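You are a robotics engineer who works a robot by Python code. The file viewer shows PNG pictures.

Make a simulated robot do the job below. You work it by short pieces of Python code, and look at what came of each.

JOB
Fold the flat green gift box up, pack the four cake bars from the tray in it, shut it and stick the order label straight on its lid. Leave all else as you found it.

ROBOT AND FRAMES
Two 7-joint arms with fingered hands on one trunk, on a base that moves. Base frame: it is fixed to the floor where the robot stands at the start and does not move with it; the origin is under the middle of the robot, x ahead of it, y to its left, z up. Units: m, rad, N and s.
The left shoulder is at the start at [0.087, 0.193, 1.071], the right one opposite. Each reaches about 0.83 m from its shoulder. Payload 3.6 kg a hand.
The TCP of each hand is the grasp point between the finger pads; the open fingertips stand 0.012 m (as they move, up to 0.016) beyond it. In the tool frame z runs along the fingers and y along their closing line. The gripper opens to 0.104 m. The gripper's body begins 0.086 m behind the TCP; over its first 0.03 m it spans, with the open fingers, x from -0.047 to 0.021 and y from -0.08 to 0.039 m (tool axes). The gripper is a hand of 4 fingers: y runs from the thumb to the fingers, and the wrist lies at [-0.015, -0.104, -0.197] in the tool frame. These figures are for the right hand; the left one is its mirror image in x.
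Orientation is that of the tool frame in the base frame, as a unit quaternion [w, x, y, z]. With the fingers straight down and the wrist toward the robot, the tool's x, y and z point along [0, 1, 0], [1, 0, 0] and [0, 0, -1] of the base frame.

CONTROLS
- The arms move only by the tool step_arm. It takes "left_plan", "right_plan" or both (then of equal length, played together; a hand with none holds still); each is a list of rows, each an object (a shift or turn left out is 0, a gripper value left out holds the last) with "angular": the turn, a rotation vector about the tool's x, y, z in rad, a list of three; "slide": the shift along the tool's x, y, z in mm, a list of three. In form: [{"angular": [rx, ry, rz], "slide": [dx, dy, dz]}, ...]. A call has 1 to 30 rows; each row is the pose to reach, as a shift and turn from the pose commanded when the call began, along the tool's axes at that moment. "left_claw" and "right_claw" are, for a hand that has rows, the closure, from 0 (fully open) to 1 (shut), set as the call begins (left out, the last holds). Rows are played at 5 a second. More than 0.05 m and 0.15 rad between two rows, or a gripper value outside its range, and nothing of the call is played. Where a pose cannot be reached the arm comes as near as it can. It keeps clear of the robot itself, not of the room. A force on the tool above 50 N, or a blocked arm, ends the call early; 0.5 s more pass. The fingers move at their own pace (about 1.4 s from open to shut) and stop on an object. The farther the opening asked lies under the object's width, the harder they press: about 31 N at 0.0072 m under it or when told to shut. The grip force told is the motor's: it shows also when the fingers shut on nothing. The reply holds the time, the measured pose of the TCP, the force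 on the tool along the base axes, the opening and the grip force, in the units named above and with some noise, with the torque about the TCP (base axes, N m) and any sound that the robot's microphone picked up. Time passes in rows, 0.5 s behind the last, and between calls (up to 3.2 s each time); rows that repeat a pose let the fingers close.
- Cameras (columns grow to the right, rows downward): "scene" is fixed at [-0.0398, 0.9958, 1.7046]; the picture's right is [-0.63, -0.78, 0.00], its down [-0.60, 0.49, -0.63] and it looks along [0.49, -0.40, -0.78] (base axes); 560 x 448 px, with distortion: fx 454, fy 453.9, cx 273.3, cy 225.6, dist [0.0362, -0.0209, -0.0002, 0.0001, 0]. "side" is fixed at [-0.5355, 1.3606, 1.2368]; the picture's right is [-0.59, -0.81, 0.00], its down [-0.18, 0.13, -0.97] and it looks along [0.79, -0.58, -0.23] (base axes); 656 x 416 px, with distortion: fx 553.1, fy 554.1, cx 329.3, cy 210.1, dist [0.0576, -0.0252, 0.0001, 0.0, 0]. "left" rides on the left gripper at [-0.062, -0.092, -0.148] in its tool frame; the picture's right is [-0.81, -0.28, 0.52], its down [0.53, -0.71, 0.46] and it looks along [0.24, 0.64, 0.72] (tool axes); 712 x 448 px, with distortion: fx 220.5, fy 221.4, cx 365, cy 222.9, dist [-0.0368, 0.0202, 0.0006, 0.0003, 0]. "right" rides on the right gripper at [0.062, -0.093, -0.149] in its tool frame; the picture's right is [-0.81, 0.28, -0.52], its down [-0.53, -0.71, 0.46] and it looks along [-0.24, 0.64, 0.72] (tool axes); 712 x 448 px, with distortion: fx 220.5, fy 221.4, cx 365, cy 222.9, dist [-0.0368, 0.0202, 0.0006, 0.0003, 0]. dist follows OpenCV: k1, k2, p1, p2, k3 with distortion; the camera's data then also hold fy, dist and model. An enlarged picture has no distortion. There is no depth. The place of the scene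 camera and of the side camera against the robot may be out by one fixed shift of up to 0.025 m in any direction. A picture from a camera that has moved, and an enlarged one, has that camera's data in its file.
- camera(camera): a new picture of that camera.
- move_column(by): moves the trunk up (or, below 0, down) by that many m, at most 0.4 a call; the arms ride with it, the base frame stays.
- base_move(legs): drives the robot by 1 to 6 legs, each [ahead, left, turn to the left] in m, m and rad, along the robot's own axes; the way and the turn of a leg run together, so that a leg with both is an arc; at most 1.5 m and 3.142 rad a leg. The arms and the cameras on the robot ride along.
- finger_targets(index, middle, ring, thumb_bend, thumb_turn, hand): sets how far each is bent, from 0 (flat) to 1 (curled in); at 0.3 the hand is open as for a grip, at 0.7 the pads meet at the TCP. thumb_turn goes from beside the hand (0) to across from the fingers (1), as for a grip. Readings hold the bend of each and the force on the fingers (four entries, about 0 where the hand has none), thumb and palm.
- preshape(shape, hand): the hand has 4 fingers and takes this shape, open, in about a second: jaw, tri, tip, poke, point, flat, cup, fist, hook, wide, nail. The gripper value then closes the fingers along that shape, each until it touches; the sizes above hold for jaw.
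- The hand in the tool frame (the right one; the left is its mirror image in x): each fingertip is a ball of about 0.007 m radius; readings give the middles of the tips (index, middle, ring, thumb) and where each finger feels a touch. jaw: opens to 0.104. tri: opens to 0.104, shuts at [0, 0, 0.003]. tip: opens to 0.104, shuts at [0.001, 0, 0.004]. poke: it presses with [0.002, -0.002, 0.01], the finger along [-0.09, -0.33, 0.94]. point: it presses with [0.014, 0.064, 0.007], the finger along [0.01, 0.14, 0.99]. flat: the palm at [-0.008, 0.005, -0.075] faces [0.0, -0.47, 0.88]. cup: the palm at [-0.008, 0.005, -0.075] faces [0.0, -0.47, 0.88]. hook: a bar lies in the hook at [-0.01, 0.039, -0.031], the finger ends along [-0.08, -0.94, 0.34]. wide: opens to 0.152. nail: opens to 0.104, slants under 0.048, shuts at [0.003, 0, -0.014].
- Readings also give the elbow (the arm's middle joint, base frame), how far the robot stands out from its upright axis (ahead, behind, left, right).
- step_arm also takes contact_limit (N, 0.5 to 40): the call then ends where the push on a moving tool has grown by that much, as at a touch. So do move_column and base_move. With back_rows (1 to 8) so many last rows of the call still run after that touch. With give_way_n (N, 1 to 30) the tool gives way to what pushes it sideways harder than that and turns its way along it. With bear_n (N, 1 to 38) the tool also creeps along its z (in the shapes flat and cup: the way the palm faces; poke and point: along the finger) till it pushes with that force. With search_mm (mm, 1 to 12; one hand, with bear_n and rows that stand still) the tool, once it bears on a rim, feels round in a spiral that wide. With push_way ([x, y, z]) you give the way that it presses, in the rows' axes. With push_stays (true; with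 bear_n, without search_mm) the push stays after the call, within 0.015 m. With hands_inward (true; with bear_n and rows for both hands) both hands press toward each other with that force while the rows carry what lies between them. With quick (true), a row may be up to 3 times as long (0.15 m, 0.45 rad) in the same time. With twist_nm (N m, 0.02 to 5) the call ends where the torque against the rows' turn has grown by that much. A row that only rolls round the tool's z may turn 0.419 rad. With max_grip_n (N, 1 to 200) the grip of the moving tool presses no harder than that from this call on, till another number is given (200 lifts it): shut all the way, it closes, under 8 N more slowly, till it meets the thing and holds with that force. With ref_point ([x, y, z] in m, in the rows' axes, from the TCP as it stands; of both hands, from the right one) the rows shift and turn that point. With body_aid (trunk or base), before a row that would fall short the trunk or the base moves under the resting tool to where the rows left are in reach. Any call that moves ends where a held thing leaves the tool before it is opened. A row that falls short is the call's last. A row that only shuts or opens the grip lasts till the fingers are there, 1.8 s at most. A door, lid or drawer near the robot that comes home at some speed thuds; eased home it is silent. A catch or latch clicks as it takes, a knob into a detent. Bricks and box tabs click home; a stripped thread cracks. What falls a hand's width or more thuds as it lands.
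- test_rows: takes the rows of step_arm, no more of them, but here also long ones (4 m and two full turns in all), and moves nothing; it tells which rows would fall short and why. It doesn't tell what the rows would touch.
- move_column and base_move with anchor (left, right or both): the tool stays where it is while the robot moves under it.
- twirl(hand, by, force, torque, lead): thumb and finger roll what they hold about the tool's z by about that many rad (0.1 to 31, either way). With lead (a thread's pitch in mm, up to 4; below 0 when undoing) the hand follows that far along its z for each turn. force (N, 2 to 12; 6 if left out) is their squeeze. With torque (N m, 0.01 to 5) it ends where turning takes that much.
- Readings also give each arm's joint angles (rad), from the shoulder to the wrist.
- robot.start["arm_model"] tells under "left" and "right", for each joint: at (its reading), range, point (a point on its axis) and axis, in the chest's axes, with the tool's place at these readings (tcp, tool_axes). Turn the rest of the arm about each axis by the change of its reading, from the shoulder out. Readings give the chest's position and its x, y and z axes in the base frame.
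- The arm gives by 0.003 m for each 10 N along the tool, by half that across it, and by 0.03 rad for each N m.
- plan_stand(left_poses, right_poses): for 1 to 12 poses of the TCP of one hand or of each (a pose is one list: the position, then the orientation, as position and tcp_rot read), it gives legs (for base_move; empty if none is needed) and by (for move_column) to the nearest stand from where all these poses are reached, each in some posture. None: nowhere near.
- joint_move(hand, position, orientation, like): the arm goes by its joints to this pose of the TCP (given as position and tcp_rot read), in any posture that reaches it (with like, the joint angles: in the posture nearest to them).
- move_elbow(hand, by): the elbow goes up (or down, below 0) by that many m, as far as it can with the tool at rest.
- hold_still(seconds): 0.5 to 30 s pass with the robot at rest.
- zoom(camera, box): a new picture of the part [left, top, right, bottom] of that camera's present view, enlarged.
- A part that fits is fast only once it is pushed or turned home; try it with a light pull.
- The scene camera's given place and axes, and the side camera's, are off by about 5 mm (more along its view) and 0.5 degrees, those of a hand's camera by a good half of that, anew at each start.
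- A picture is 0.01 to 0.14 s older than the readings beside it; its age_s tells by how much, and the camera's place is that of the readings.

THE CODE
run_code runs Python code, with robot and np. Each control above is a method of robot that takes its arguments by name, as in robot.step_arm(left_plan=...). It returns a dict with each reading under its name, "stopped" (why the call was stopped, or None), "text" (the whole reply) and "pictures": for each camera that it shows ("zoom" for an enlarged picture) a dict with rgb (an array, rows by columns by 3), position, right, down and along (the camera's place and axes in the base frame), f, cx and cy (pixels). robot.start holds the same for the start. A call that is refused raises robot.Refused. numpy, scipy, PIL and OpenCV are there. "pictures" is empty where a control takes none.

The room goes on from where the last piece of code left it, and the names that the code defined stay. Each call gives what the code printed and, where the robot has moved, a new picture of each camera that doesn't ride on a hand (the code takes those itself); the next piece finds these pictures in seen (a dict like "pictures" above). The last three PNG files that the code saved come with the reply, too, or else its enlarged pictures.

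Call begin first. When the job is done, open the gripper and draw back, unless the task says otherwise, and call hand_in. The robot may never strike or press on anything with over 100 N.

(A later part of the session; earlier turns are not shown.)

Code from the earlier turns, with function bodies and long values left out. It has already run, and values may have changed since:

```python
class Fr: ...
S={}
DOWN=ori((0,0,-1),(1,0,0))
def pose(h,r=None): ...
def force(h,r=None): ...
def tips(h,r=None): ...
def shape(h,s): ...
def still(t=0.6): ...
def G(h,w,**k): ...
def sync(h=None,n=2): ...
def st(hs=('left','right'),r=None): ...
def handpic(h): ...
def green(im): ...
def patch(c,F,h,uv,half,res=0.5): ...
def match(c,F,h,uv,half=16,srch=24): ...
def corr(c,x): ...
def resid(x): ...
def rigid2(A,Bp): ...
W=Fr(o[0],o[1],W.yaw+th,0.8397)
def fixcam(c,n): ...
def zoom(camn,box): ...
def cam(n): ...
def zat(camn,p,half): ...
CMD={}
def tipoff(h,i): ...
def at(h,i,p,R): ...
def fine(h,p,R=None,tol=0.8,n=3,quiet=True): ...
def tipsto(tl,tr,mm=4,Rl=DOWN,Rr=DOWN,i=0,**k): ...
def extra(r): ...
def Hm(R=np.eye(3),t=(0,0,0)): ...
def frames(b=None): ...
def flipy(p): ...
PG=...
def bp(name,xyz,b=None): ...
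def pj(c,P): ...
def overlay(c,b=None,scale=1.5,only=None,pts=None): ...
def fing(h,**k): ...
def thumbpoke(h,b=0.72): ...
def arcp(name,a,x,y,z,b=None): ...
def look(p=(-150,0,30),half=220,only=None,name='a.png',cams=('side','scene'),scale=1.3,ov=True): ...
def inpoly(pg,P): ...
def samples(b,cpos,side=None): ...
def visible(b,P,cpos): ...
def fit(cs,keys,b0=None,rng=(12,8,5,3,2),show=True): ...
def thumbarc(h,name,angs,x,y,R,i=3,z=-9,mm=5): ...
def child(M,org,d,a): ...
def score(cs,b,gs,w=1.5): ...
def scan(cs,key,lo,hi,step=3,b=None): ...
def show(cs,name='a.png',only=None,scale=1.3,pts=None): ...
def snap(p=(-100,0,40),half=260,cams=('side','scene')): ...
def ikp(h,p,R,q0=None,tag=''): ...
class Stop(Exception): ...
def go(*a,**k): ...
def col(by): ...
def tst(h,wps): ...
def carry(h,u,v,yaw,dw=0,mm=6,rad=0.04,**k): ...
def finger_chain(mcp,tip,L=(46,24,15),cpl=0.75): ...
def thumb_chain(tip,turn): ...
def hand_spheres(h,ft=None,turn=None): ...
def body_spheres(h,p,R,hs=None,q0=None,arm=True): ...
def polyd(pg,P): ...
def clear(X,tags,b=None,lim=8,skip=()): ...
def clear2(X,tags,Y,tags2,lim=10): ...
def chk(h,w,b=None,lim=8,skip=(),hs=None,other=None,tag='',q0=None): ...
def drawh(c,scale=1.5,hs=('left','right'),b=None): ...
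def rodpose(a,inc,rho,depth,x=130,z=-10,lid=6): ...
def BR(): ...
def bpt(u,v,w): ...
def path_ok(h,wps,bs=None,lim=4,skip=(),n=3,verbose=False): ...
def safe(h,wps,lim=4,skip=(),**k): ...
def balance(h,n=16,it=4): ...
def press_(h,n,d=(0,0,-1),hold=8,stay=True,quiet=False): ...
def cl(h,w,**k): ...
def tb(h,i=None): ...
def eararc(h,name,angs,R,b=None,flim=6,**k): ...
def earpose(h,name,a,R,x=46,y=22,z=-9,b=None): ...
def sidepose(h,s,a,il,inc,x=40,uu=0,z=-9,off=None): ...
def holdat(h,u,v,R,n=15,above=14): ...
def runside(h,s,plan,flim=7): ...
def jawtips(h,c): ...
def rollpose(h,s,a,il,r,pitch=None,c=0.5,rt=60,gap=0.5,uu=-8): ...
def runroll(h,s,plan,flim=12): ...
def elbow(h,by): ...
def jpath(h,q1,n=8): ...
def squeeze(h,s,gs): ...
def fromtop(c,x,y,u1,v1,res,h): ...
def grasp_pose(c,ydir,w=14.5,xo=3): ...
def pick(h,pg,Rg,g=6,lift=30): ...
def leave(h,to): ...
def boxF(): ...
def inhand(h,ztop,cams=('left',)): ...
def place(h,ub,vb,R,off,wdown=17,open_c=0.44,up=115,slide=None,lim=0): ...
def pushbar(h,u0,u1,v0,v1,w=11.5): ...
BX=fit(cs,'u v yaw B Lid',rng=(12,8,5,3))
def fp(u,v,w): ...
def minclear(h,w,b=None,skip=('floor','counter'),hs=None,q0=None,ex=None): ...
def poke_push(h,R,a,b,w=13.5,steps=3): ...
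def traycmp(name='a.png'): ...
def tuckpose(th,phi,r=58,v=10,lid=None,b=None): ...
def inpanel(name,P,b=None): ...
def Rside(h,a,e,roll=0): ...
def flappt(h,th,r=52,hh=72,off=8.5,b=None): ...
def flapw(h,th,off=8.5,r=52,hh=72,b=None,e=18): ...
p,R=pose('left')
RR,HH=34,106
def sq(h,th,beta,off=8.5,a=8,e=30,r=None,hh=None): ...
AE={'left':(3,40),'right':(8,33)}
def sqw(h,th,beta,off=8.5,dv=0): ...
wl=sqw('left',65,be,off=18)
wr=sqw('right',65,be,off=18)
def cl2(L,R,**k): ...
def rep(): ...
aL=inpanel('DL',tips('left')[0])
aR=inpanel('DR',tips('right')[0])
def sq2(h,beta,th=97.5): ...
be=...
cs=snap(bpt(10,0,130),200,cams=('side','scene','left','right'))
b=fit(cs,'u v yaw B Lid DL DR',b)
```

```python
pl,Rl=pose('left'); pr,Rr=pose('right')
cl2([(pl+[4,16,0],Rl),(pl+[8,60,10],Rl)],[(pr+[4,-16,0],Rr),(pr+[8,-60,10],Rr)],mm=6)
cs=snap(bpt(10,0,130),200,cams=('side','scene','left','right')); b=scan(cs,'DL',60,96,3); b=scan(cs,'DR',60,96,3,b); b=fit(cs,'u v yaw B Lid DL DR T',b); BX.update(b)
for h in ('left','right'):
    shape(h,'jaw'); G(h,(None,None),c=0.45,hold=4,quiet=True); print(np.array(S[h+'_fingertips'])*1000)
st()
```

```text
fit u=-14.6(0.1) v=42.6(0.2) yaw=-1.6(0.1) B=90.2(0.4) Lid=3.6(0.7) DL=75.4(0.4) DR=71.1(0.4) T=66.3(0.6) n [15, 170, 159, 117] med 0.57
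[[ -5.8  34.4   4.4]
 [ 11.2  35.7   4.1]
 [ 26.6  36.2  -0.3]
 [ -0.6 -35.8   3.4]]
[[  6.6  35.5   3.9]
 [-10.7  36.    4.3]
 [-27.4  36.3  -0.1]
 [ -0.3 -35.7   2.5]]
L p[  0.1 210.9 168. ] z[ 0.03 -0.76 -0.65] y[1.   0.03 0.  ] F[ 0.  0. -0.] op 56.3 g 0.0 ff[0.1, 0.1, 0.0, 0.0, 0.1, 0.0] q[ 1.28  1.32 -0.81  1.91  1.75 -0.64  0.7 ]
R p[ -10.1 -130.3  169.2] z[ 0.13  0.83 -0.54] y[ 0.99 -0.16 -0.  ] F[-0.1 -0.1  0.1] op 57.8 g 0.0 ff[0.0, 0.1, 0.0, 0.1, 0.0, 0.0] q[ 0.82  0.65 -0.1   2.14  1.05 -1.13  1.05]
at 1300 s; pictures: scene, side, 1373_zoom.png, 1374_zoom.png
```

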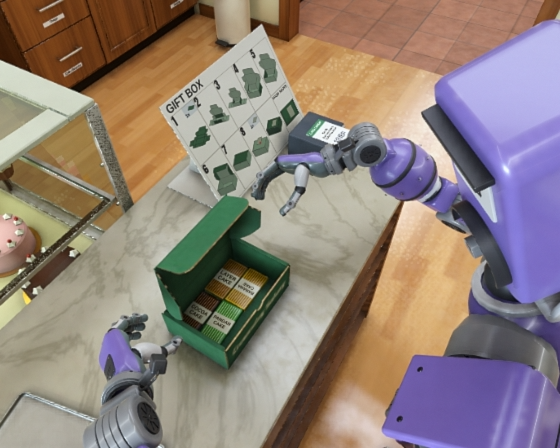

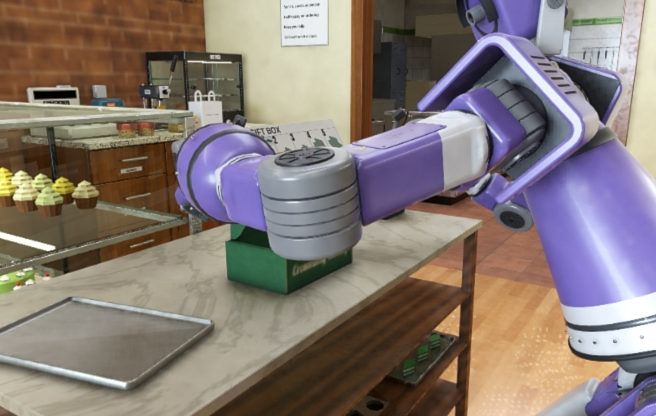

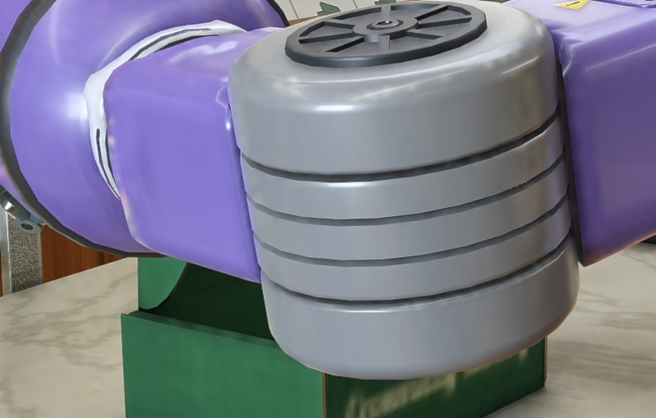

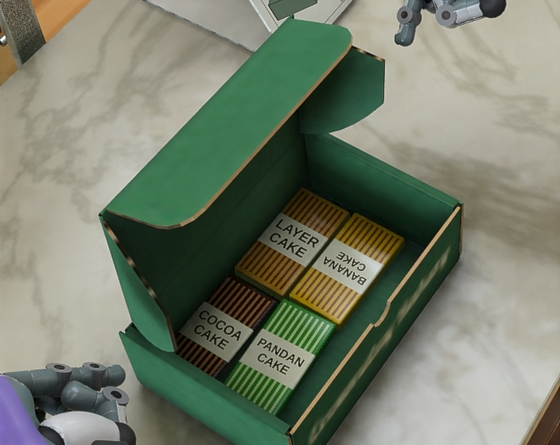

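```python
def corner(h,beta,th=97,r=52,hh=100,e=18,back=0,out=0,b0=None,off=9.5):
    "thumb on the flap's outer face, fingers behind the lid"
    s=1 if h=='left' else -1; b=dict(b0 or BX); b.update(Lid=beta+90-b['B'],DL=th,DR=th); k='DL' if h=='left' else 'DR'
    M=frames(b)['Lid']; Q=M[:3,:3]   # x from hinge (up), y along hinge (left), z inner normal (toward the robot)
    up,lf,fw=Q[:,0],Q[:,1],Q[:,2]
    T=bp(k,(r,-s*hh,-off),b); ft=np.array(S[h+'_fingertips'])*1000
    def mk(a):
        a=np.radians(a); y=-fw*np.cos(a)-s*lf*np.sin(a); z0=-s*lf*np.cos(a)+fw*np.sin(a); z=z0*np.cos(np.radians(e))-up*np.sin(np.radians(e))
        R=np.c_[np.cross(y,z),y,z]; p=T-R@ft[3]; return p,R,max((ft[:3]@R.T+p-M[:3,3])@fw)
    lo,hi=0,60
    for _ in range(25):
        m=(lo+hi)/2
        if mk(m)[2]<-8.5: lo=m
        else: hi=m
    p,R,_=mk(lo); return (p-fw*back+s*lf*out,R),b,lo
be0=BX['B']+BX['Lid']-90
for h in ('left','right'):
    q=None; ws=[]
    for beta in (be0,15,30,45,56):
        w,b,a=corner(h,beta); ws.append(w); q=chk(h,w,b=b,lim=10,tag=f'{beta:.0f} a{a:.0f}',q0=q); print('      ',q.round(2))
    w1=corner(h,be0,back=6,out=75)[0]; w2=corner(h,be0,back=6,out=28)[0]
    print(path_ok(h,[w1,w2],lim=4),tst(h,[w1,w2]+ws))
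```

```text
4 a24 l [ 36. 136. 180.]  {'Lid': (0.0, 'index3'), 'DL': (0.5, 'thumb3')}
       [ 1.39  0.8  -0.73  1.26  2.29 -1.15  0.01]
15 a24 l [ 17. 137. 173.]  {'Lid': (0.0, 'index3'), 'DL': (0.5, 'thumb3')}
       [ 1.27  0.85 -0.65  1.4   2.31 -1.06 -0.18]
30 a24 l [ -5. 137. 159.]  {'Lid': (0.0, 'index3'), 'DL': (0.5, 'thumb3')}
       [ 1.09  0.88 -0.53  1.52  2.36 -0.98 -0.47]
45 a24 l [-23. 138. 139.]  {'Lid': (0.0, 'index3'), 'DL': (0.5, 'thumb3')}
       [ 0.92  0.85 -0.4   1.59  2.4  -0.97 -0.8 ]
56 a24 l [-32. 138. 122.]  {'FL': (9.9, 'thumb3'), 'Lid': (0.0, 'index3'), 'DL': (0.5, 'thumb3'), 'SL': (4.5, 'thumb3'), 'PL': (0.6, 'thumb3'), 'IL': (3.4, 'thumb3')}
       [ 0.82  0.8  -0.32  1.59  2.42 -1.01 -1.04]
True True
4 a25 r [ 30. -52. 181.]  {'Lid': (0.0, 'index3'), 'DR': (0.5, 'thumb3')}
       [ 1.19  0.43 -0.32  1.45  1.71 -1.23  0.32]
15 a25 r [ 11. -52. 174.]  {'Lid': (0.0, 'index3'), 'DR': (0.5, 'thumb3')}
       [ 1.09  0.45 -0.27  1.58  1.7  -1.16  0.17]
30 a25 r [-11. -51. 159.]  {'Lid': (0.0, 'index3'), 'DR': (0.5, 'thumb3')}
       [ 0.95  0.44 -0.21  1.7   1.71 -1.09 -0.1 ]
45 a25 r [-29. -51. 139.]  {'Lid': (0.0, 'index3'), 'DR': (0.5, 'thumb3')}
       [ 0.82  0.4  -0.15  1.77  1.75 -1.06 -0.43]
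56 a25 r [-38. -50. 121.]  {'FR': (9.9, 'thumb3'), 'Lid': (0.0, 'index3'), 'DR': (0.5, 'thumb3'), 'SR': (4.2, 'thumb3'), 'PR': (0.5, 'thumb3'), 'IR': (3.5, 'thumb3')}
       [ 0.74  0.36 -0.1   1.77  1.8  -1.07 -0.7 ]
True True
at 1300 s; pictures: scene, side
```

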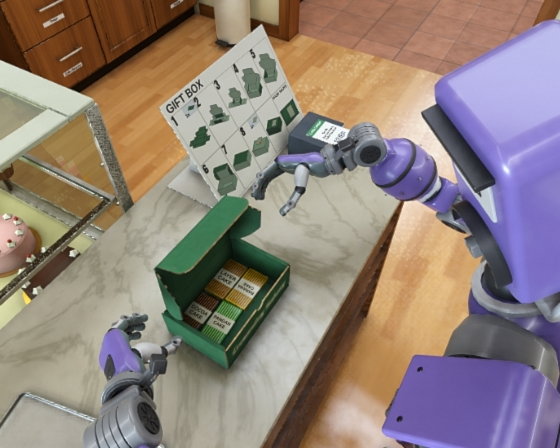

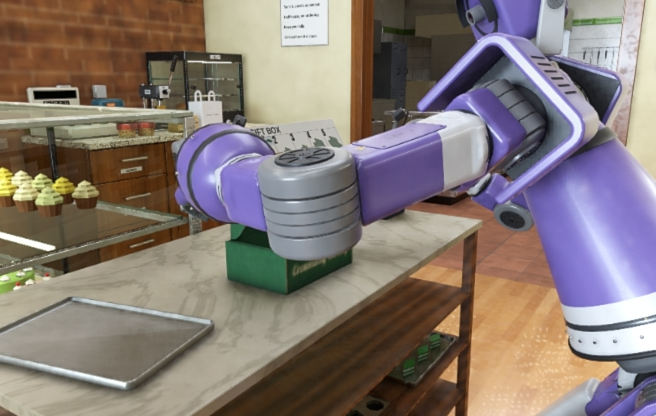

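```python
sync(); B0=dict(BX)
for h in ('left','right'):
    w1=corner(h,be0,back=6,out=75)[0]; w2=corner(h,be0,back=6,out=30)[0]
    safe(h,[w1,w2],mm=10,rad=0.07,quiet=True,hold=1); fine(h,*w2)
def rep(): print('L',tb('left',3),S['left_finger forces'][:5],force('left').round(1),' R',tb('right',3),S['right_finger forces'][:5],force('right').round(1))
for out,back in ((15,5),(2,3),(0,2)):
    cl2(corner('left',be0,back=back,out=out)[0],corner('right',be0,back=back,out=out)[0],mm=2.5); rep()
cs=snap(bpt(20,0,130),200,cams=('side','scene','left','right')); b=fit(cs,'u v yaw B Lid DL DR',dict(BX,DL=96,DR=96)); BX.update(b); show(cs,'a.png',only=('T','Lid','DL','DR','B'),scale=1.1)
print(inpanel('DL',tips('left')[3]).round(1),inpanel('DR',tips('right')[3]).round(1),inpanel('Lid',tips('left')[0]).round(1),inpanel('Lid',tips('right')[0]).round(1))
```

```text
L [ 18.1 121.6 175.8] [0.0, 0.0, 0.1, 0.0, 0.5] [ 0.4 -0.4 -0.7]  R [  18.7 -122.3  177.6] [0.0, 0.0, 0.1, 0.1, 0.5] [-0.9  0.1  0.1]
L [ 17.8 108.7 177.9] [0.1, 0.0, 0.1, 0.0, 1.0] [-0.2  1.9  0.2]  R [  17.8 -107.6  179.8] [0.0, 0.0, 0.1, 0.1, 1.4] [ 0.1 -1.  -0.9]
L [ 14.4 109.1 176.2] [0.0, 0.0, 0.1, 0.0, 0.8] [0.  0.3 0. ]  R [  15.6 -106.6  175.8] [0.0, 0.0, 0.1, 0.1, 1.2] [ 0.3 -1.3 -0.3]
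fit u=-12.8(0.2) v=39.5(0.2) yaw=-1.3(0.1) B=90.5(0.2) Lid=4.3(0.3) DL=92.1(0.4) DR=97.3(0.4) n [56, 179, 153, 136] med 0.60
[ 51.8 -99.9 -10.4] [51.3 99.5 -6.7] [103.4  79.2  -9.7] [103.8 -67.9  -9.8]
at 1316 s; pictures: scene, side, a.png
```

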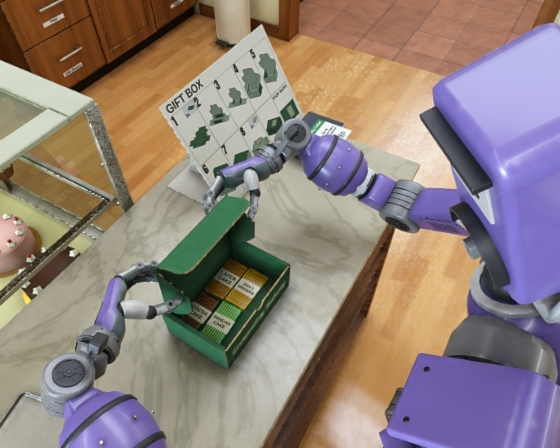

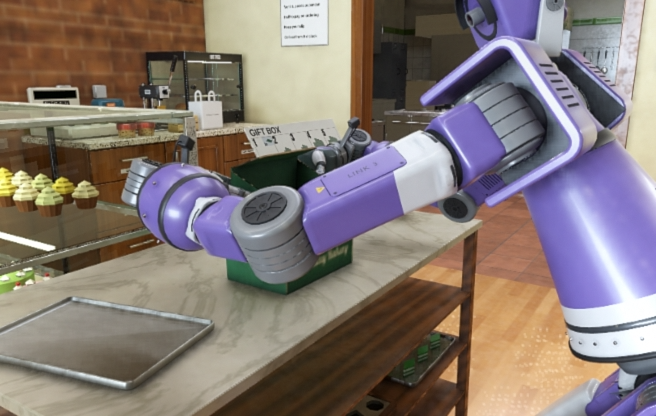

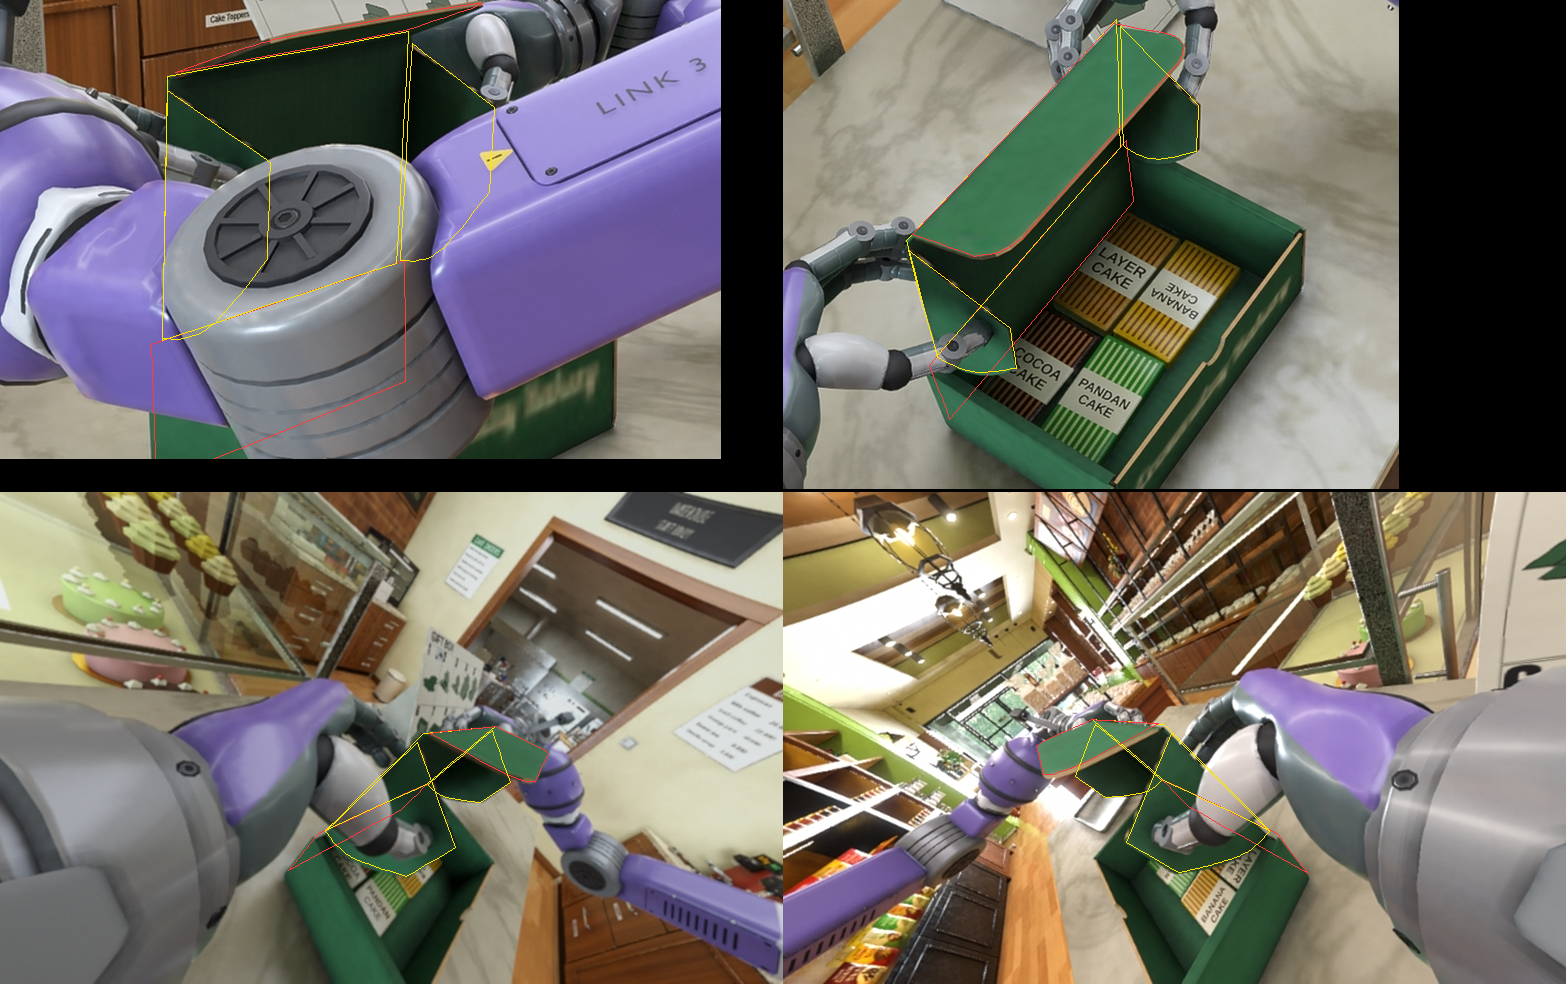

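```python
B0=dict(BX,u=-13.5,v=41.5,yaw=-1.4,B=91.5); BX.update(u=-13.5,v=41.5,yaw=-1.4)
for beta in (7,13,21,30):
    cl2(corner('left',beta,th=98,b0=B0)[0],corner('right',beta,th=97.5,b0=B0)[0],mm=3,rad=0.03); rep()
cs=snap(bpt(0,0,120),200,cams=('side','scene','left','right')); b=scan(cs,'Lid',10,34,2); b=fit(cs,'u v yaw B Lid DL DR',b); BX.update(b); show(cs,'a.png',only=('T','Lid','DL','DR','B'),scale=1.1)
print(inpanel('DL',tips('left')[3]).round(1),inpanel('DR',tips('right')[3]).round(1),inpanel('Lid',tips('left')[0]).round(1),inpanel('Lid',tips('right')[0]).round(1))
```

```text
L [  9.7 103.  174.5] [0.0, 0.0, 0.0, 0.0, 1.0] [ 1.   0.9 -0.6]  R [   6.9 -108.1  172.3] [0.1, 0.0, 0.1, 0.1, 0.8] [ 0.2 -1.1 -0.2]
L [ -4.1 107.1 167.7] [0.1, 0.0, 0.0, 0.1, 0.7] [ 0.4 -0.   0.2]  R [   3.3 -101.3  168.3] [1.8, 0.0, 0.1, 0.0, 1.5] [ 1.3 -0.5  0.3]
L [-12.  105.4 154.2] [1.6, 0.0, 0.0, 0.1, 0.9] [ 0.8  1.1 -0.1]  R [ -18.5 -107.4  154.4] [0.0, 0.0, 0.0, 0.0, 0.7] [-0.5 -0.9 -0.1]
L [-23.8 106.5 142.8] [1.0, 0.0, 0.0, 0.0, 1.0] [0.3 2.7 0.7]  R [ -25.8 -106.   141.3] [1.1, 0.1, 0.0, 0.1, 0.7] [ 0.   0.  -0.1]
fit u=-23.1(0.6) v=41.2(0.2) yaw=0.2(0.1) B=96.8(0.4) Lid=12.1(0.5) DL=98.1(0.5) DR=93.9(0.6) n [74, 118, 92, 55] med 0.42
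[ 50.2 -83.6 -11.1] [59.3 84.9 -5.5] [100.6  71.4  -5.3] [102.3 -72.7  -2.5]
at 1327 s; pictures: scene, side, a.png
```

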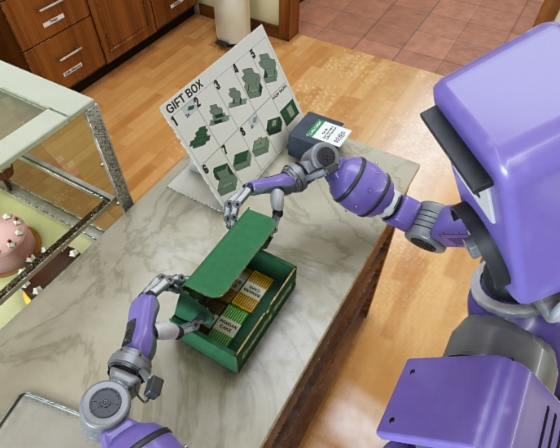

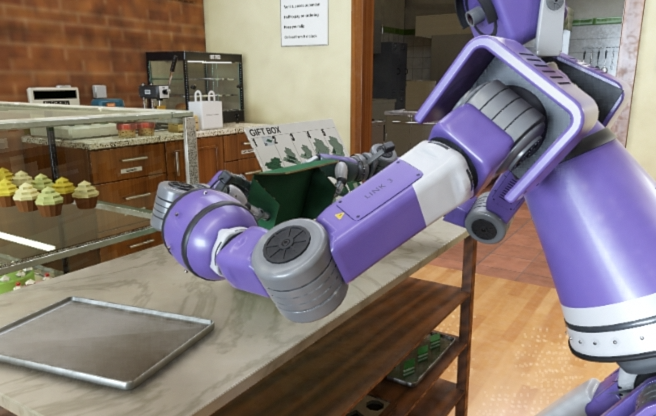

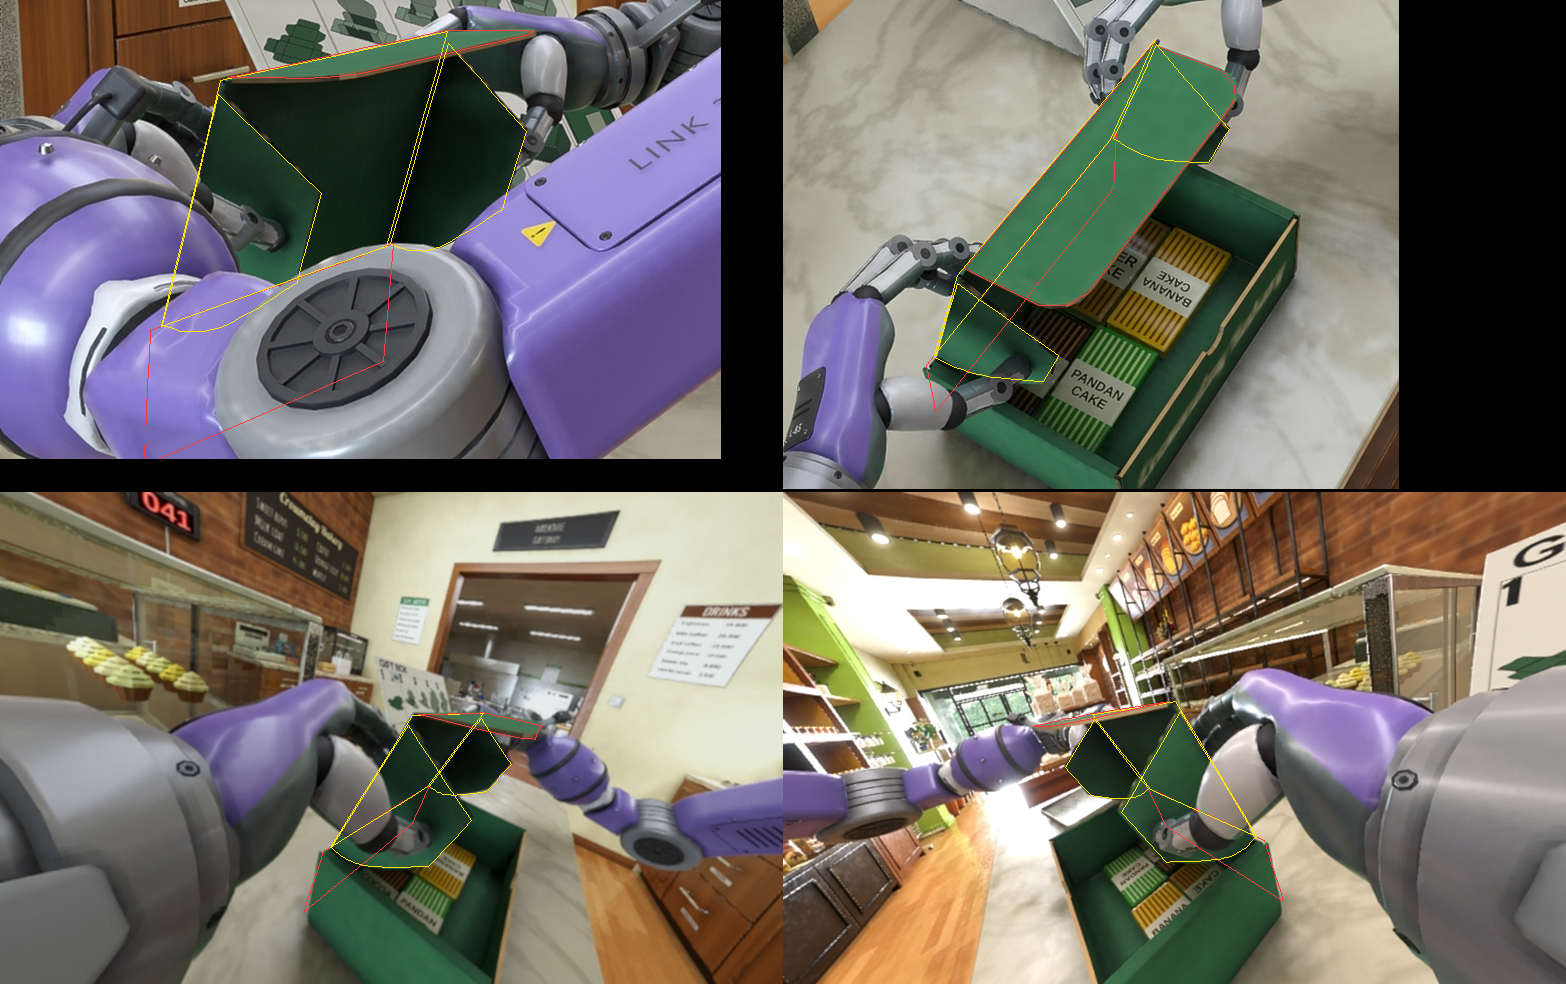

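```python
cs2=snap(bpt(-10,0,70),190,cams=('side','scene'))+cs[2:]
b=fit(cs2,'u v yaw Lid DL DR',dict(BX,B=94,Lid=15,u=-27)); b2=fit(cs2,'u v yaw B Lid DL DR',b); BX.update(b); show(cs2,'a.png',only=('Lid','DL','DR','B','F','SL','SR'),scale=1.1)
print(inpanel('DL',tips('left')[3]).round(1),inpanel('DR',tips('right')[3]).round(1),inpanel('Lid',tips('left')[:3]).round(1),inpanel('Lid',tips('right')[:3]).round(1))
def corner(h,beta,th=97,r=52,hh=100,e=18,back=0,out=0,b0=None,off=9.0,lead=0):
    s=1 if h=='left' else -1; b=dict(b0 or BX); b.update(Lid=beta+90-b['B'],DL=th,DR=th); k='DL' if h=='left' else 'DR'
    M=frames(b)['Lid']; Q=M[:3,:3]; up0,lf,fw0=Q[:,0],Q[:,1],Q[:,2]; L=np.radians(lead); up=up0*np.cos(L)+fw0*np.sin(L); fw=fw0*np.cos(L)-up0*np.sin(L)
    T=bp(k,(r,-s*hh,-off),b); ft=np.array(S[h+'_fingertips'])*1000
    def mk(a):
        a=np.radians(a); y=-fw*np.cos(a)-s*lf*np.sin(a); z0=-s*lf*np.cos(a)+fw*np.sin(a); z=z0*np.cos(np.radians(e))-up*np.sin(np.radians(e))
        R=np.c_[np.cross(y,z),y,z]; p=T-R@ft[3]; return p,R,max((ft[:3]@R.T+p-M[:3,3])@fw0)
    lo,hi=0,60
    for _ in range(25):
        m=(lo+hi)/2
        if mk(m)[2]<-8.5: lo=m
        else: hi=m
    p,R,_=mk(lo); return (p-fw0*back+s*lf*out,R),b,lo
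for h in ('left','right'):
    q=None; ws=[]
    for beta,hh,lead in ((19,108,16),(30,101,12),(40,95,8),(50,89,4)):
        w,b,a=corner(h,beta,r=49,hh=hh,lead=lead); ws.append(w); q=chk(h,w,b=b,lim=8,tag=f'{beta:.0f} a{a:.0f}',q0=q); ft=np.array(S[h+'_fingertips'])*1000; print('      ',q.round(2),inpanel('Lid',ft[:3]@w[1].T+w[0],b).round().tolist())
    print(tst(h,ws))
```

```text
fit u=-30.1(0.2) v=41.7(0.2) yaw=0.2(0.1) Lid=13.9(0.1) DL=97.9(0.4) DR=95.5(0.5) n [31, 163, 138, 86] med 0.71
fit u=-31.5(0.2) v=42.1(0.2) yaw=0.1(0.1) B=92.1(0.2) Lid=16.2(0.3) DL=98.4(0.5) DR=94.9(0.5) n [32, 160, 145, 92] med 0.50
[ 49.1 -81.3 -10.2] [57.7 82.4 -7.6] [[ 99.4  70.8  -6.2]
 [ 83.8  76.1 -10.1]
 [ 69.5  85.2 -13.2]] [[101.  -73.4  -3.5]
 [ 85.  -78.3  -8.4]
 [ 71.9 -86.2 -15.1]]
19 a22 l [-17. 137. 187.]  {'Lid': (0.0, 'index3'), 'DL': (-0.0, 'thumb3')}
       [ 1.01  0.95 -0.46  1.69  2.39 -0.84 -0.49] [[131.0, 77.0, -9.0], [115.0, 82.0, -13.0], [101.0, 92.0, -16.0]]
30 a25 l [-32. 135. 166.]  {'Lid': (0.0, 'index3'), 'DL': (-0.0, 'thumb3')}
       [ 0.92  0.93 -0.41  1.71  2.4  -0.88 -0.66] [[119.0, 74.0, -9.0], [104.0, 79.0, -12.0], [89.0, 89.0, -15.0]]
40 a27 l [-40. 134. 146.]  {'Lid': (0.0, 'index3'), 'DL': (0.0, 'thumb3')}
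       [ 0.86  0.9  -0.37  1.7   2.4  -0.91 -0.81] [[109.0, 72.0, -9.0], [93.0, 77.0, -11.0], [79.0, 87.0, -13.0]]
50 a28 l [-44. 133. 126.]  {'Lid': (0.0, 'index3'), 'DL': (0.0, 'thumb3'), 'PL': (7.3, 'thumb3')}
       [ 0.81  0.86 -0.34  1.68  2.39 -0.95 -0.96] [[99.0, 70.0, -9.0], [83.0, 76.0, -10.0], [68.0, 85.0, -11.0]]
True
19 a26 r [-16. -50. 187.]  {'Lid': (0.0, 'index3'), 'DR': (-0.0, 'thumb3')}
       [ 0.99  0.42 -0.17  1.73  1.71 -1.15 -0.12] [[131.0, -71.0, -9.0], [115.0, -75.0, -15.0], [103.0, -83.0, -23.0]]
30 a29 r [-30. -48. 166.]  {'Lid': (0.0, 'index3'), 'DR': (0.0, 'thumb3')}
       [ 0.93  0.41 -0.16  1.76  1.73 -1.16 -0.29] [[119.0, -68.0, -9.0], [103.0, -73.0, -14.0], [90.0, -80.0, -21.0]]
40 a30 r [-39. -48. 147.]  {'Lid': (0.0, 'index3'), 'DR': (-0.0, 'thumb3')}
       [ 0.87  0.4  -0.15  1.77  1.74 -1.17 -0.44] [[109.0, -66.0, -9.0], [93.0, -71.0, -13.0], [79.0, -78.0, -20.0]]
50 a32 r [-43. -47. 127.]  {'Lid': (0.0, 'index3'), 'DR': (0.0, 'thumb3'), 'PR': (7.3, 'thumb3')}
       [ 0.83  0.38 -0.13  1.76  1.76 -1.17 -0.61] [[99.0, -65.0, -9.0], [82.0, -70.0, -12.0], [68.0, -77.0, -18.0]]
True
at 1327 s; pictures: scene, side, a.png
```

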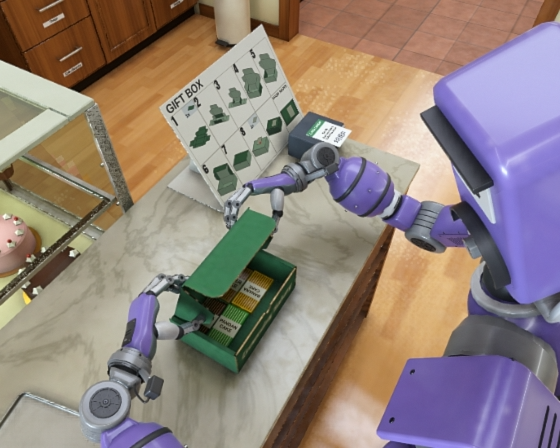

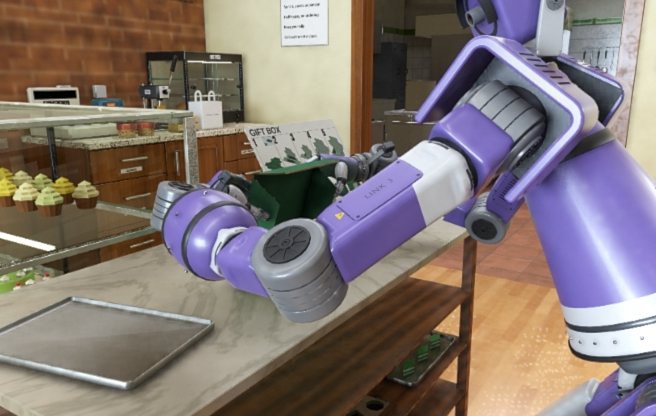

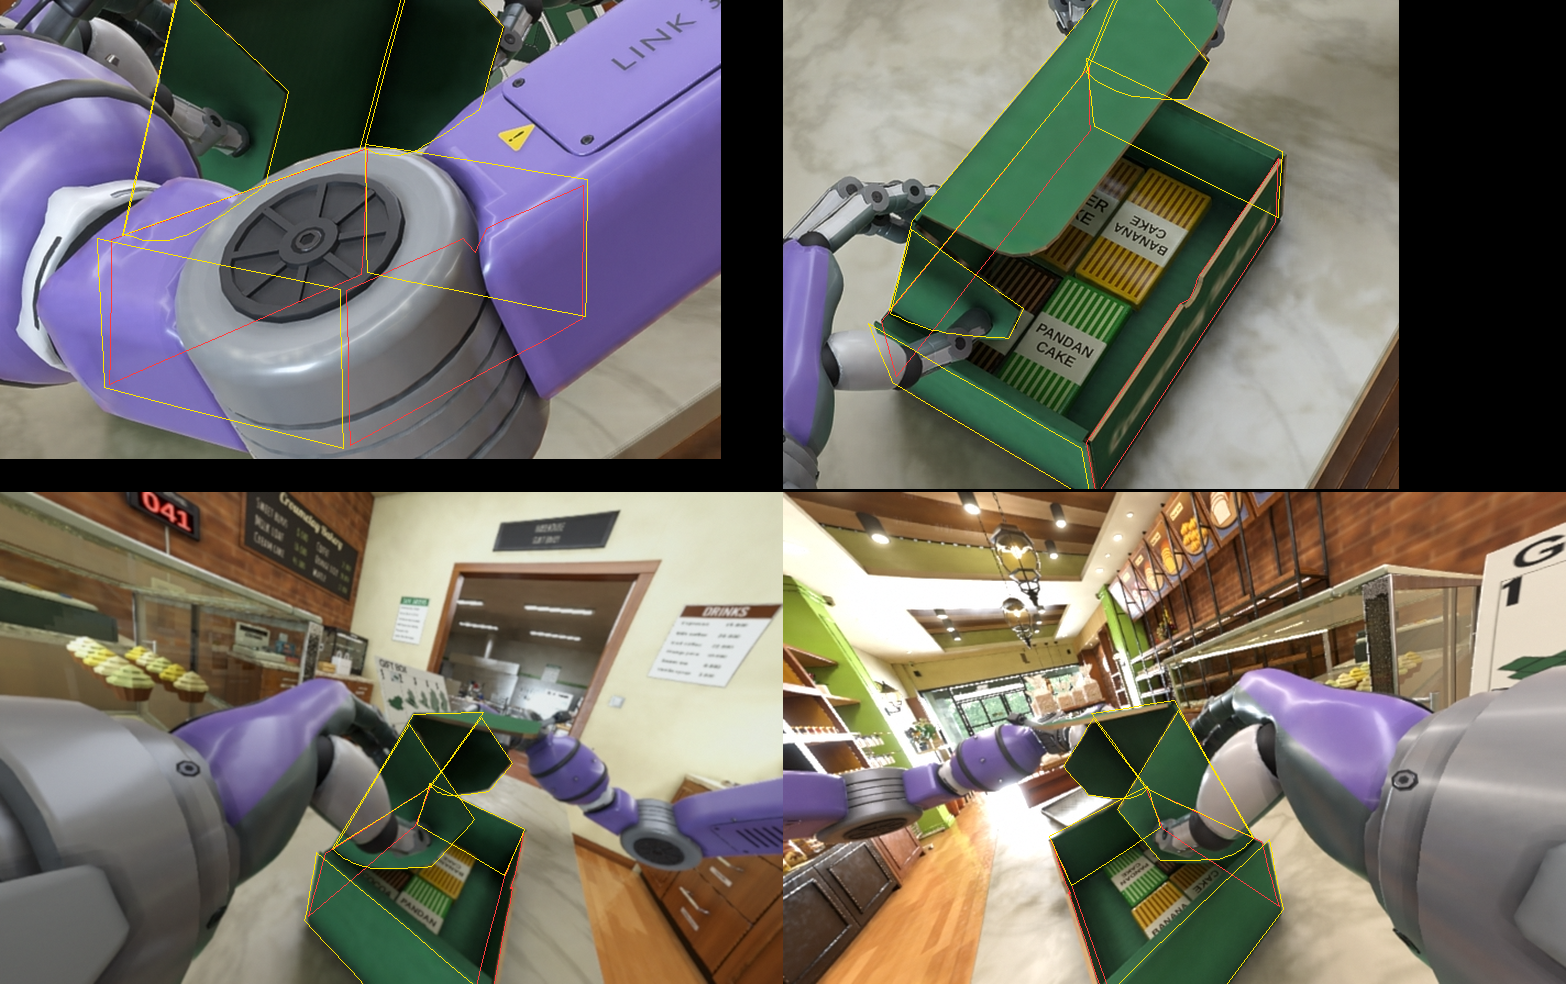

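```python
B0=dict(BX,u=-31,v=42,yaw=0.1,B=93)
for beta,hh,lead in ((19,96,13),(20,107,15),(26,103,13),(33,99,11),(40,95,8)):
    cl2(corner('left',beta,th=97,r=49,hh=hh,lead=lead,b0=B0)[0],corner('right',beta,th=97,r=49,hh=hh,lead=lead,b0=B0)[0],mm=3,rad=0.03); rep()
cs=snap(bpt(-10,0,100),200,cams=('side','scene','left','right')); b=scan(cs,'Lid',20,44,2); b=fit(cs,'u v yaw B Lid DL DR',b); BX.update(b); show(cs,'a.png',only=('T','Lid','DL','DR','B','F'),scale=1.1)
print(inpanel('DL',tips('left')[3]).round(1),inpanel('DR',tips('right')[3]).round(1),inpanel('Lid',tips('left')[0]).round(1),inpanel('Lid',tips('right')[0]).round(1))
```

```text
L [ -9.6 106.9 153.6] [0.7, 0.0, 0.0, 0.1, 0.9] [-0.2  0.5 -1. ]  R [  -8.  -105.4  154.6] [0.5, 0.0, 0.0, 0.0, 0.7] [-0.2 -0.5  0.1]
L [-15.4 104.9 162.7] [0.5, 0.0, 0.0, 0.1, 1.2] [-0.6  0.7  0.3]  R [ -14.7 -107.9  164.4] [0.4, 0.1, 0.0, 0.0, 0.9] [ 0.5 -0.7 -0.8]
L [-21.2 107.  154.1] [0.0, 0.0, 0.1, 0.1, 0.9] [-0.2  0.2  0.3]  R [ -20.1 -103.9  153.9] [0.9, 0.0, 0.1, 0.0, 1.5] [ 1.5 -0.8  0.7]
L [-26.2 108.1 136.8] [0.1, 0.0, 0.1, 0.1, 1.0] [-0.1  1.9  0. ]  R [ -27.9 -104.8  134.1] [1.0, 0.0, 0.0, 0.0, 1.2] [ 1.3 -0.5  1.3]
L [-28.9 105.  121. ] [0.1, 0.0, 0.1, 0.0, 0.9] [ 0.9  1.3 -0.3]  R [ -29.8 -106.6  121.8] [1.6, 0.0, 0.0, 0.0, 0.9] [1.3 0.3 1.5]
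fit u=-29.6(0.2) v=42.1(0.2) yaw=0.5(0.2) B=96.5(0.4) Lid=31.8(0.6) DL=99.4(0.6) DR=92.1(1.5) n [14, 43, 40, 35] med 0.55
[ 47.7 -90.   -9.2] [49.8 92.  -5.1] [106.9  67.1  -8.2] [108.9 -69.3  -7. ]
at 1335 s; pictures: scene, side, a.png
```

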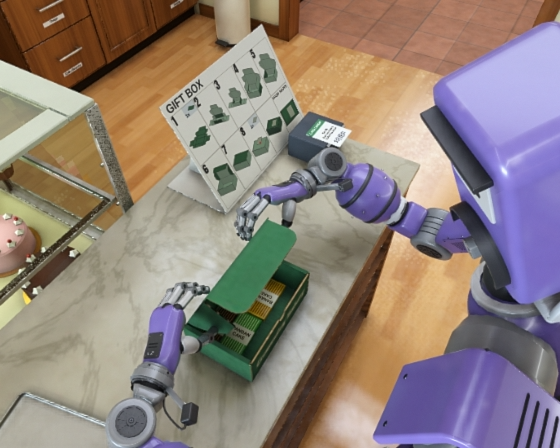

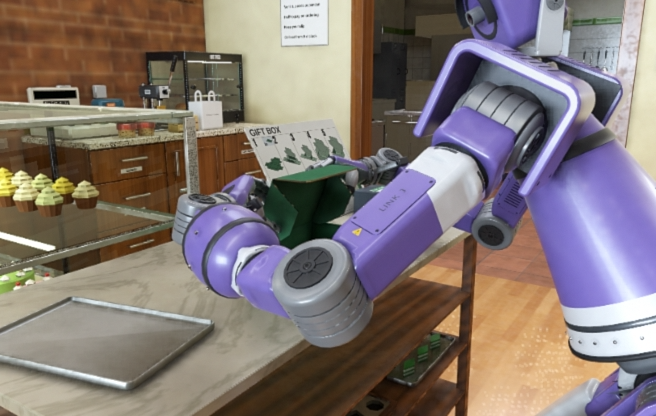

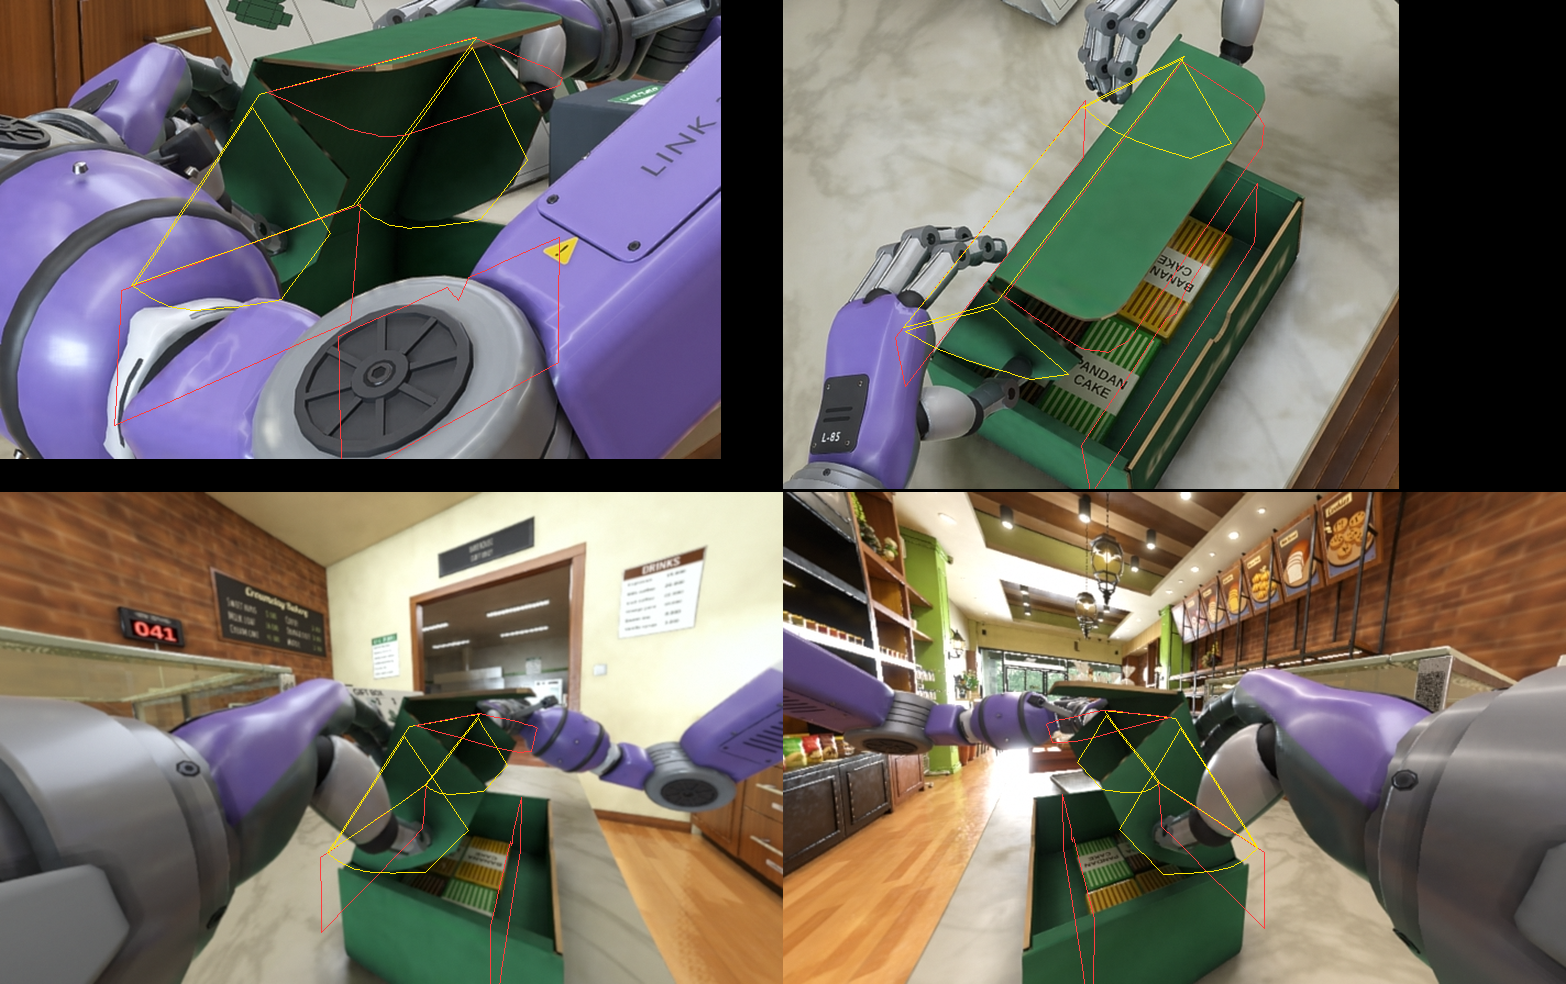

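```python
cs=snap(bpt(-35,0,100),210,cams=('side','scene','left','right'))
b=dict(BX,u=-58,B=93,Lid=21,DL=97,DR=95); b=scan(cs,'u',-75,-40,3,b); b=scan(cs,'Lid',10,34,2,b); b=fit(cs,'u v yaw Lid DL DR',b); b=fit(cs,'u v yaw B Lid DL DR T',b); BX.update(b); show(cs,'a.png',only=('T','Lid','DL','DR','B','F'),scale=1.1)
print(inpanel('DL',tips('left')[3]).round(1),inpanel('DR',tips('right')[3]).round(1),inpanel('Lid',tips('left')[0]).round(1),inpanel('Lid',tips('right')[0]).round(1))
for h in ('left','right'): print((W.l(S[h+'_elbow'])*1000).round()); chk(h,pose(h),lim=40,skip=tuple(PG))
st()
```

```text
fit u=-62.2(0.2) v=41.6(0.2) yaw=0.9(0.1) Lid=20.7(0.1) DL=100.5(0.4) DR=95.4(0.6) n [91, 170, 86, 52] med 0.70
fit u=-63.1(0.2) v=41.7(0.2) yaw=0.9(0.1) B=91.5(0.3) Lid=22.1(0.4) DL=100.3(0.5) DR=94.0(0.6) T=68.4(0.4) n [91, 172, 81, 45] med 0.45
[ 43.8 -63.4  -9.4] [47.4 65.5 -6.4] [94.6 67.  -5.6] [ 96.6 -69.3  -3.2]
[-349.  430.  156.]
 l [-38. 131. 147.]  {}
[-332. -315.   68.]
 r [-39. -50. 147.]  {}
L p[-38.2 131.4 146.6] z[-0.08 -0.83 -0.56] y[ 0.58 -0.49  0.64] F[ 0.9  1.3 -0.3] op 56.9 g 0.0 ff[0.1, 0.0, 0.1, 0.0, 0.9, 0.1] q[ 0.92  0.91 -0.42  1.69  2.37 -0.94 -0.79]
R p[-38.9 -49.8 147. ] z[-0.09  0.82 -0.56] y[0.58 0.5  0.65] F[1.3 0.3 1.5] op 57.5 g 0.0 ff[1.6, 0.0, 0.0, 0.0, 0.9, 0.0] q[ 0.87  0.4  -0.14  1.77  1.75 -1.17 -0.44]
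at 1335 s; pictures: a.png
```

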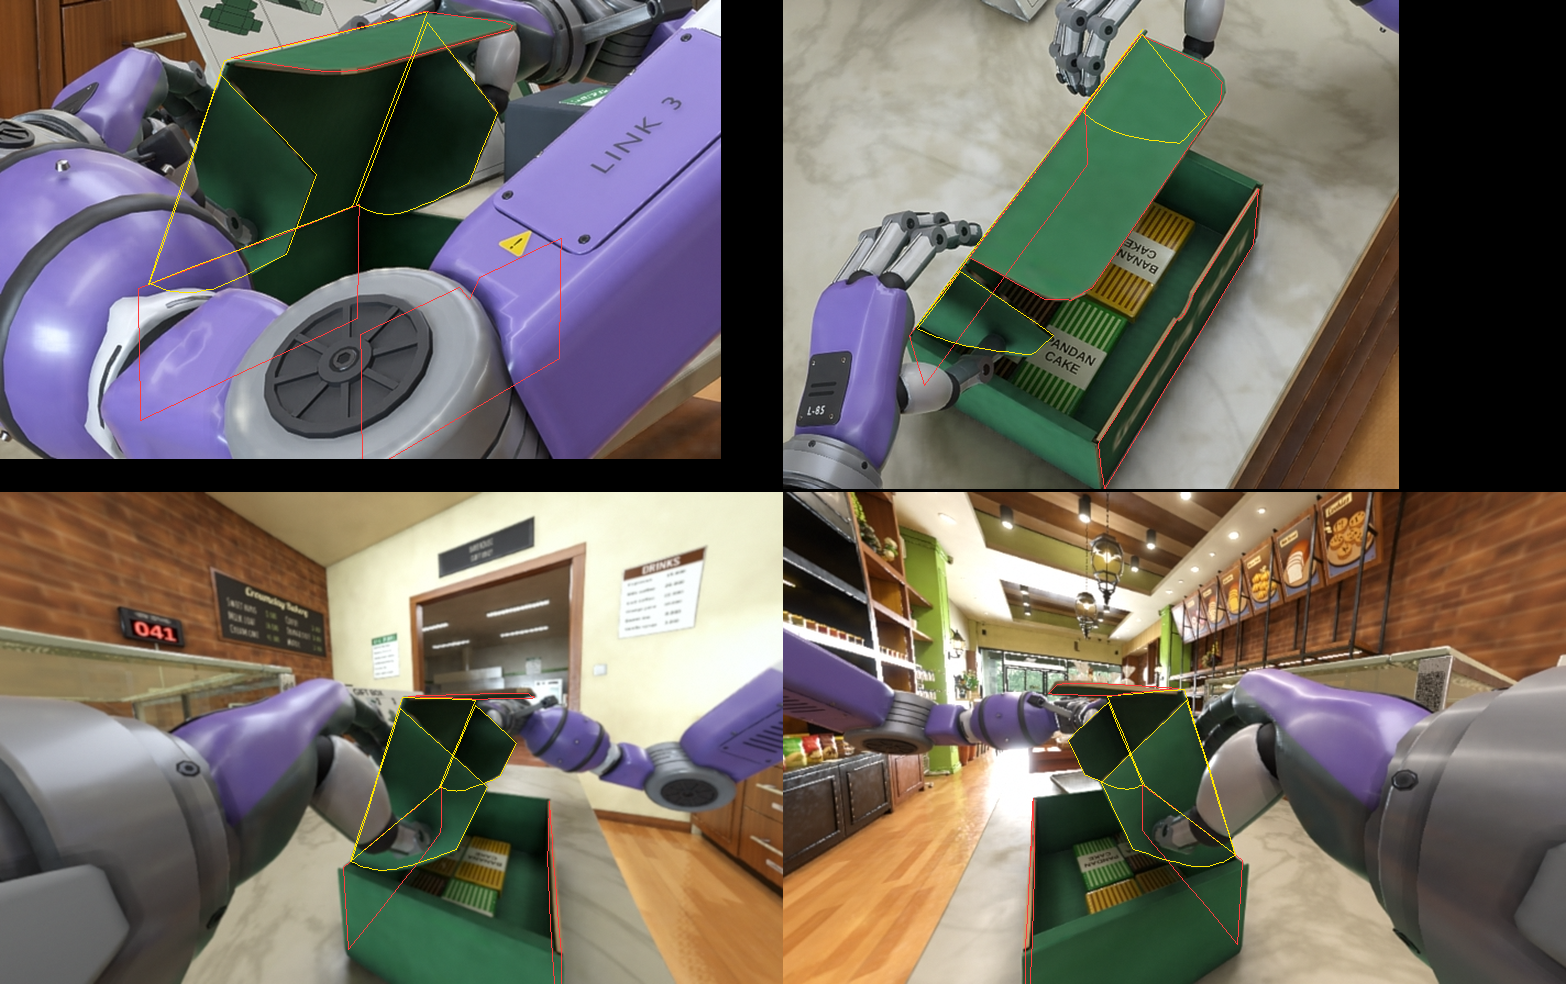

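```python
pl,Rl=pose('left'); pr,Rr=pose('right')
cl2((pl+BR()@[0,9,0],Rl),(pr+BR()@[0,-6,0],Rr),mm=2); rep()
cl('left',[(pl+BR()@[4,35,2],Rl),(pl+BR()@[8,75,10],Rl)],mm=6,hold=1); rep()
cs=snap(bpt(-10,0,100),210,cams=('side','scene','left','right'))
b=fit(cs,'u v yaw B Lid DL DR T',dict(BX,DL=89,DR=90)); BX.update(b); show(cs,'a.png',only=('T','Lid','DL','DR','B','F'),scale=1.1)
```

```text
L [  4.9 113.9 120.1] [0.6, 0.0, 0.0, 0.0, 0.4] [-0.3  1.5  0.5]  R [   2.8 -115.2  122.4] [1.0, 0.0, 0.1, 0.1, 0.8] [0.3 0.6 0.2]
L [ 14.4 180.7 133.1] [0.1, 0.0, 0.0, 0.1, 0.1] [ 0.4  0.6 -0.3]  R [   2.7 -114.2  122.3] [1.2, 0.0, 0.0, 0.0, 0.7] [ 1.  -0.1  1.2]
fit u=-67.4(0.2) v=40.9(0.2) yaw=-0.7(0.1) B=93.0(0.3) Lid=15.9(0.5) DL=82.8(0.4) DR=85.4(0.8) T=69.6(0.4) n [84, 183, 137, 59] med 0.58
at 1340 s; pictures: scene, side, a.png
```

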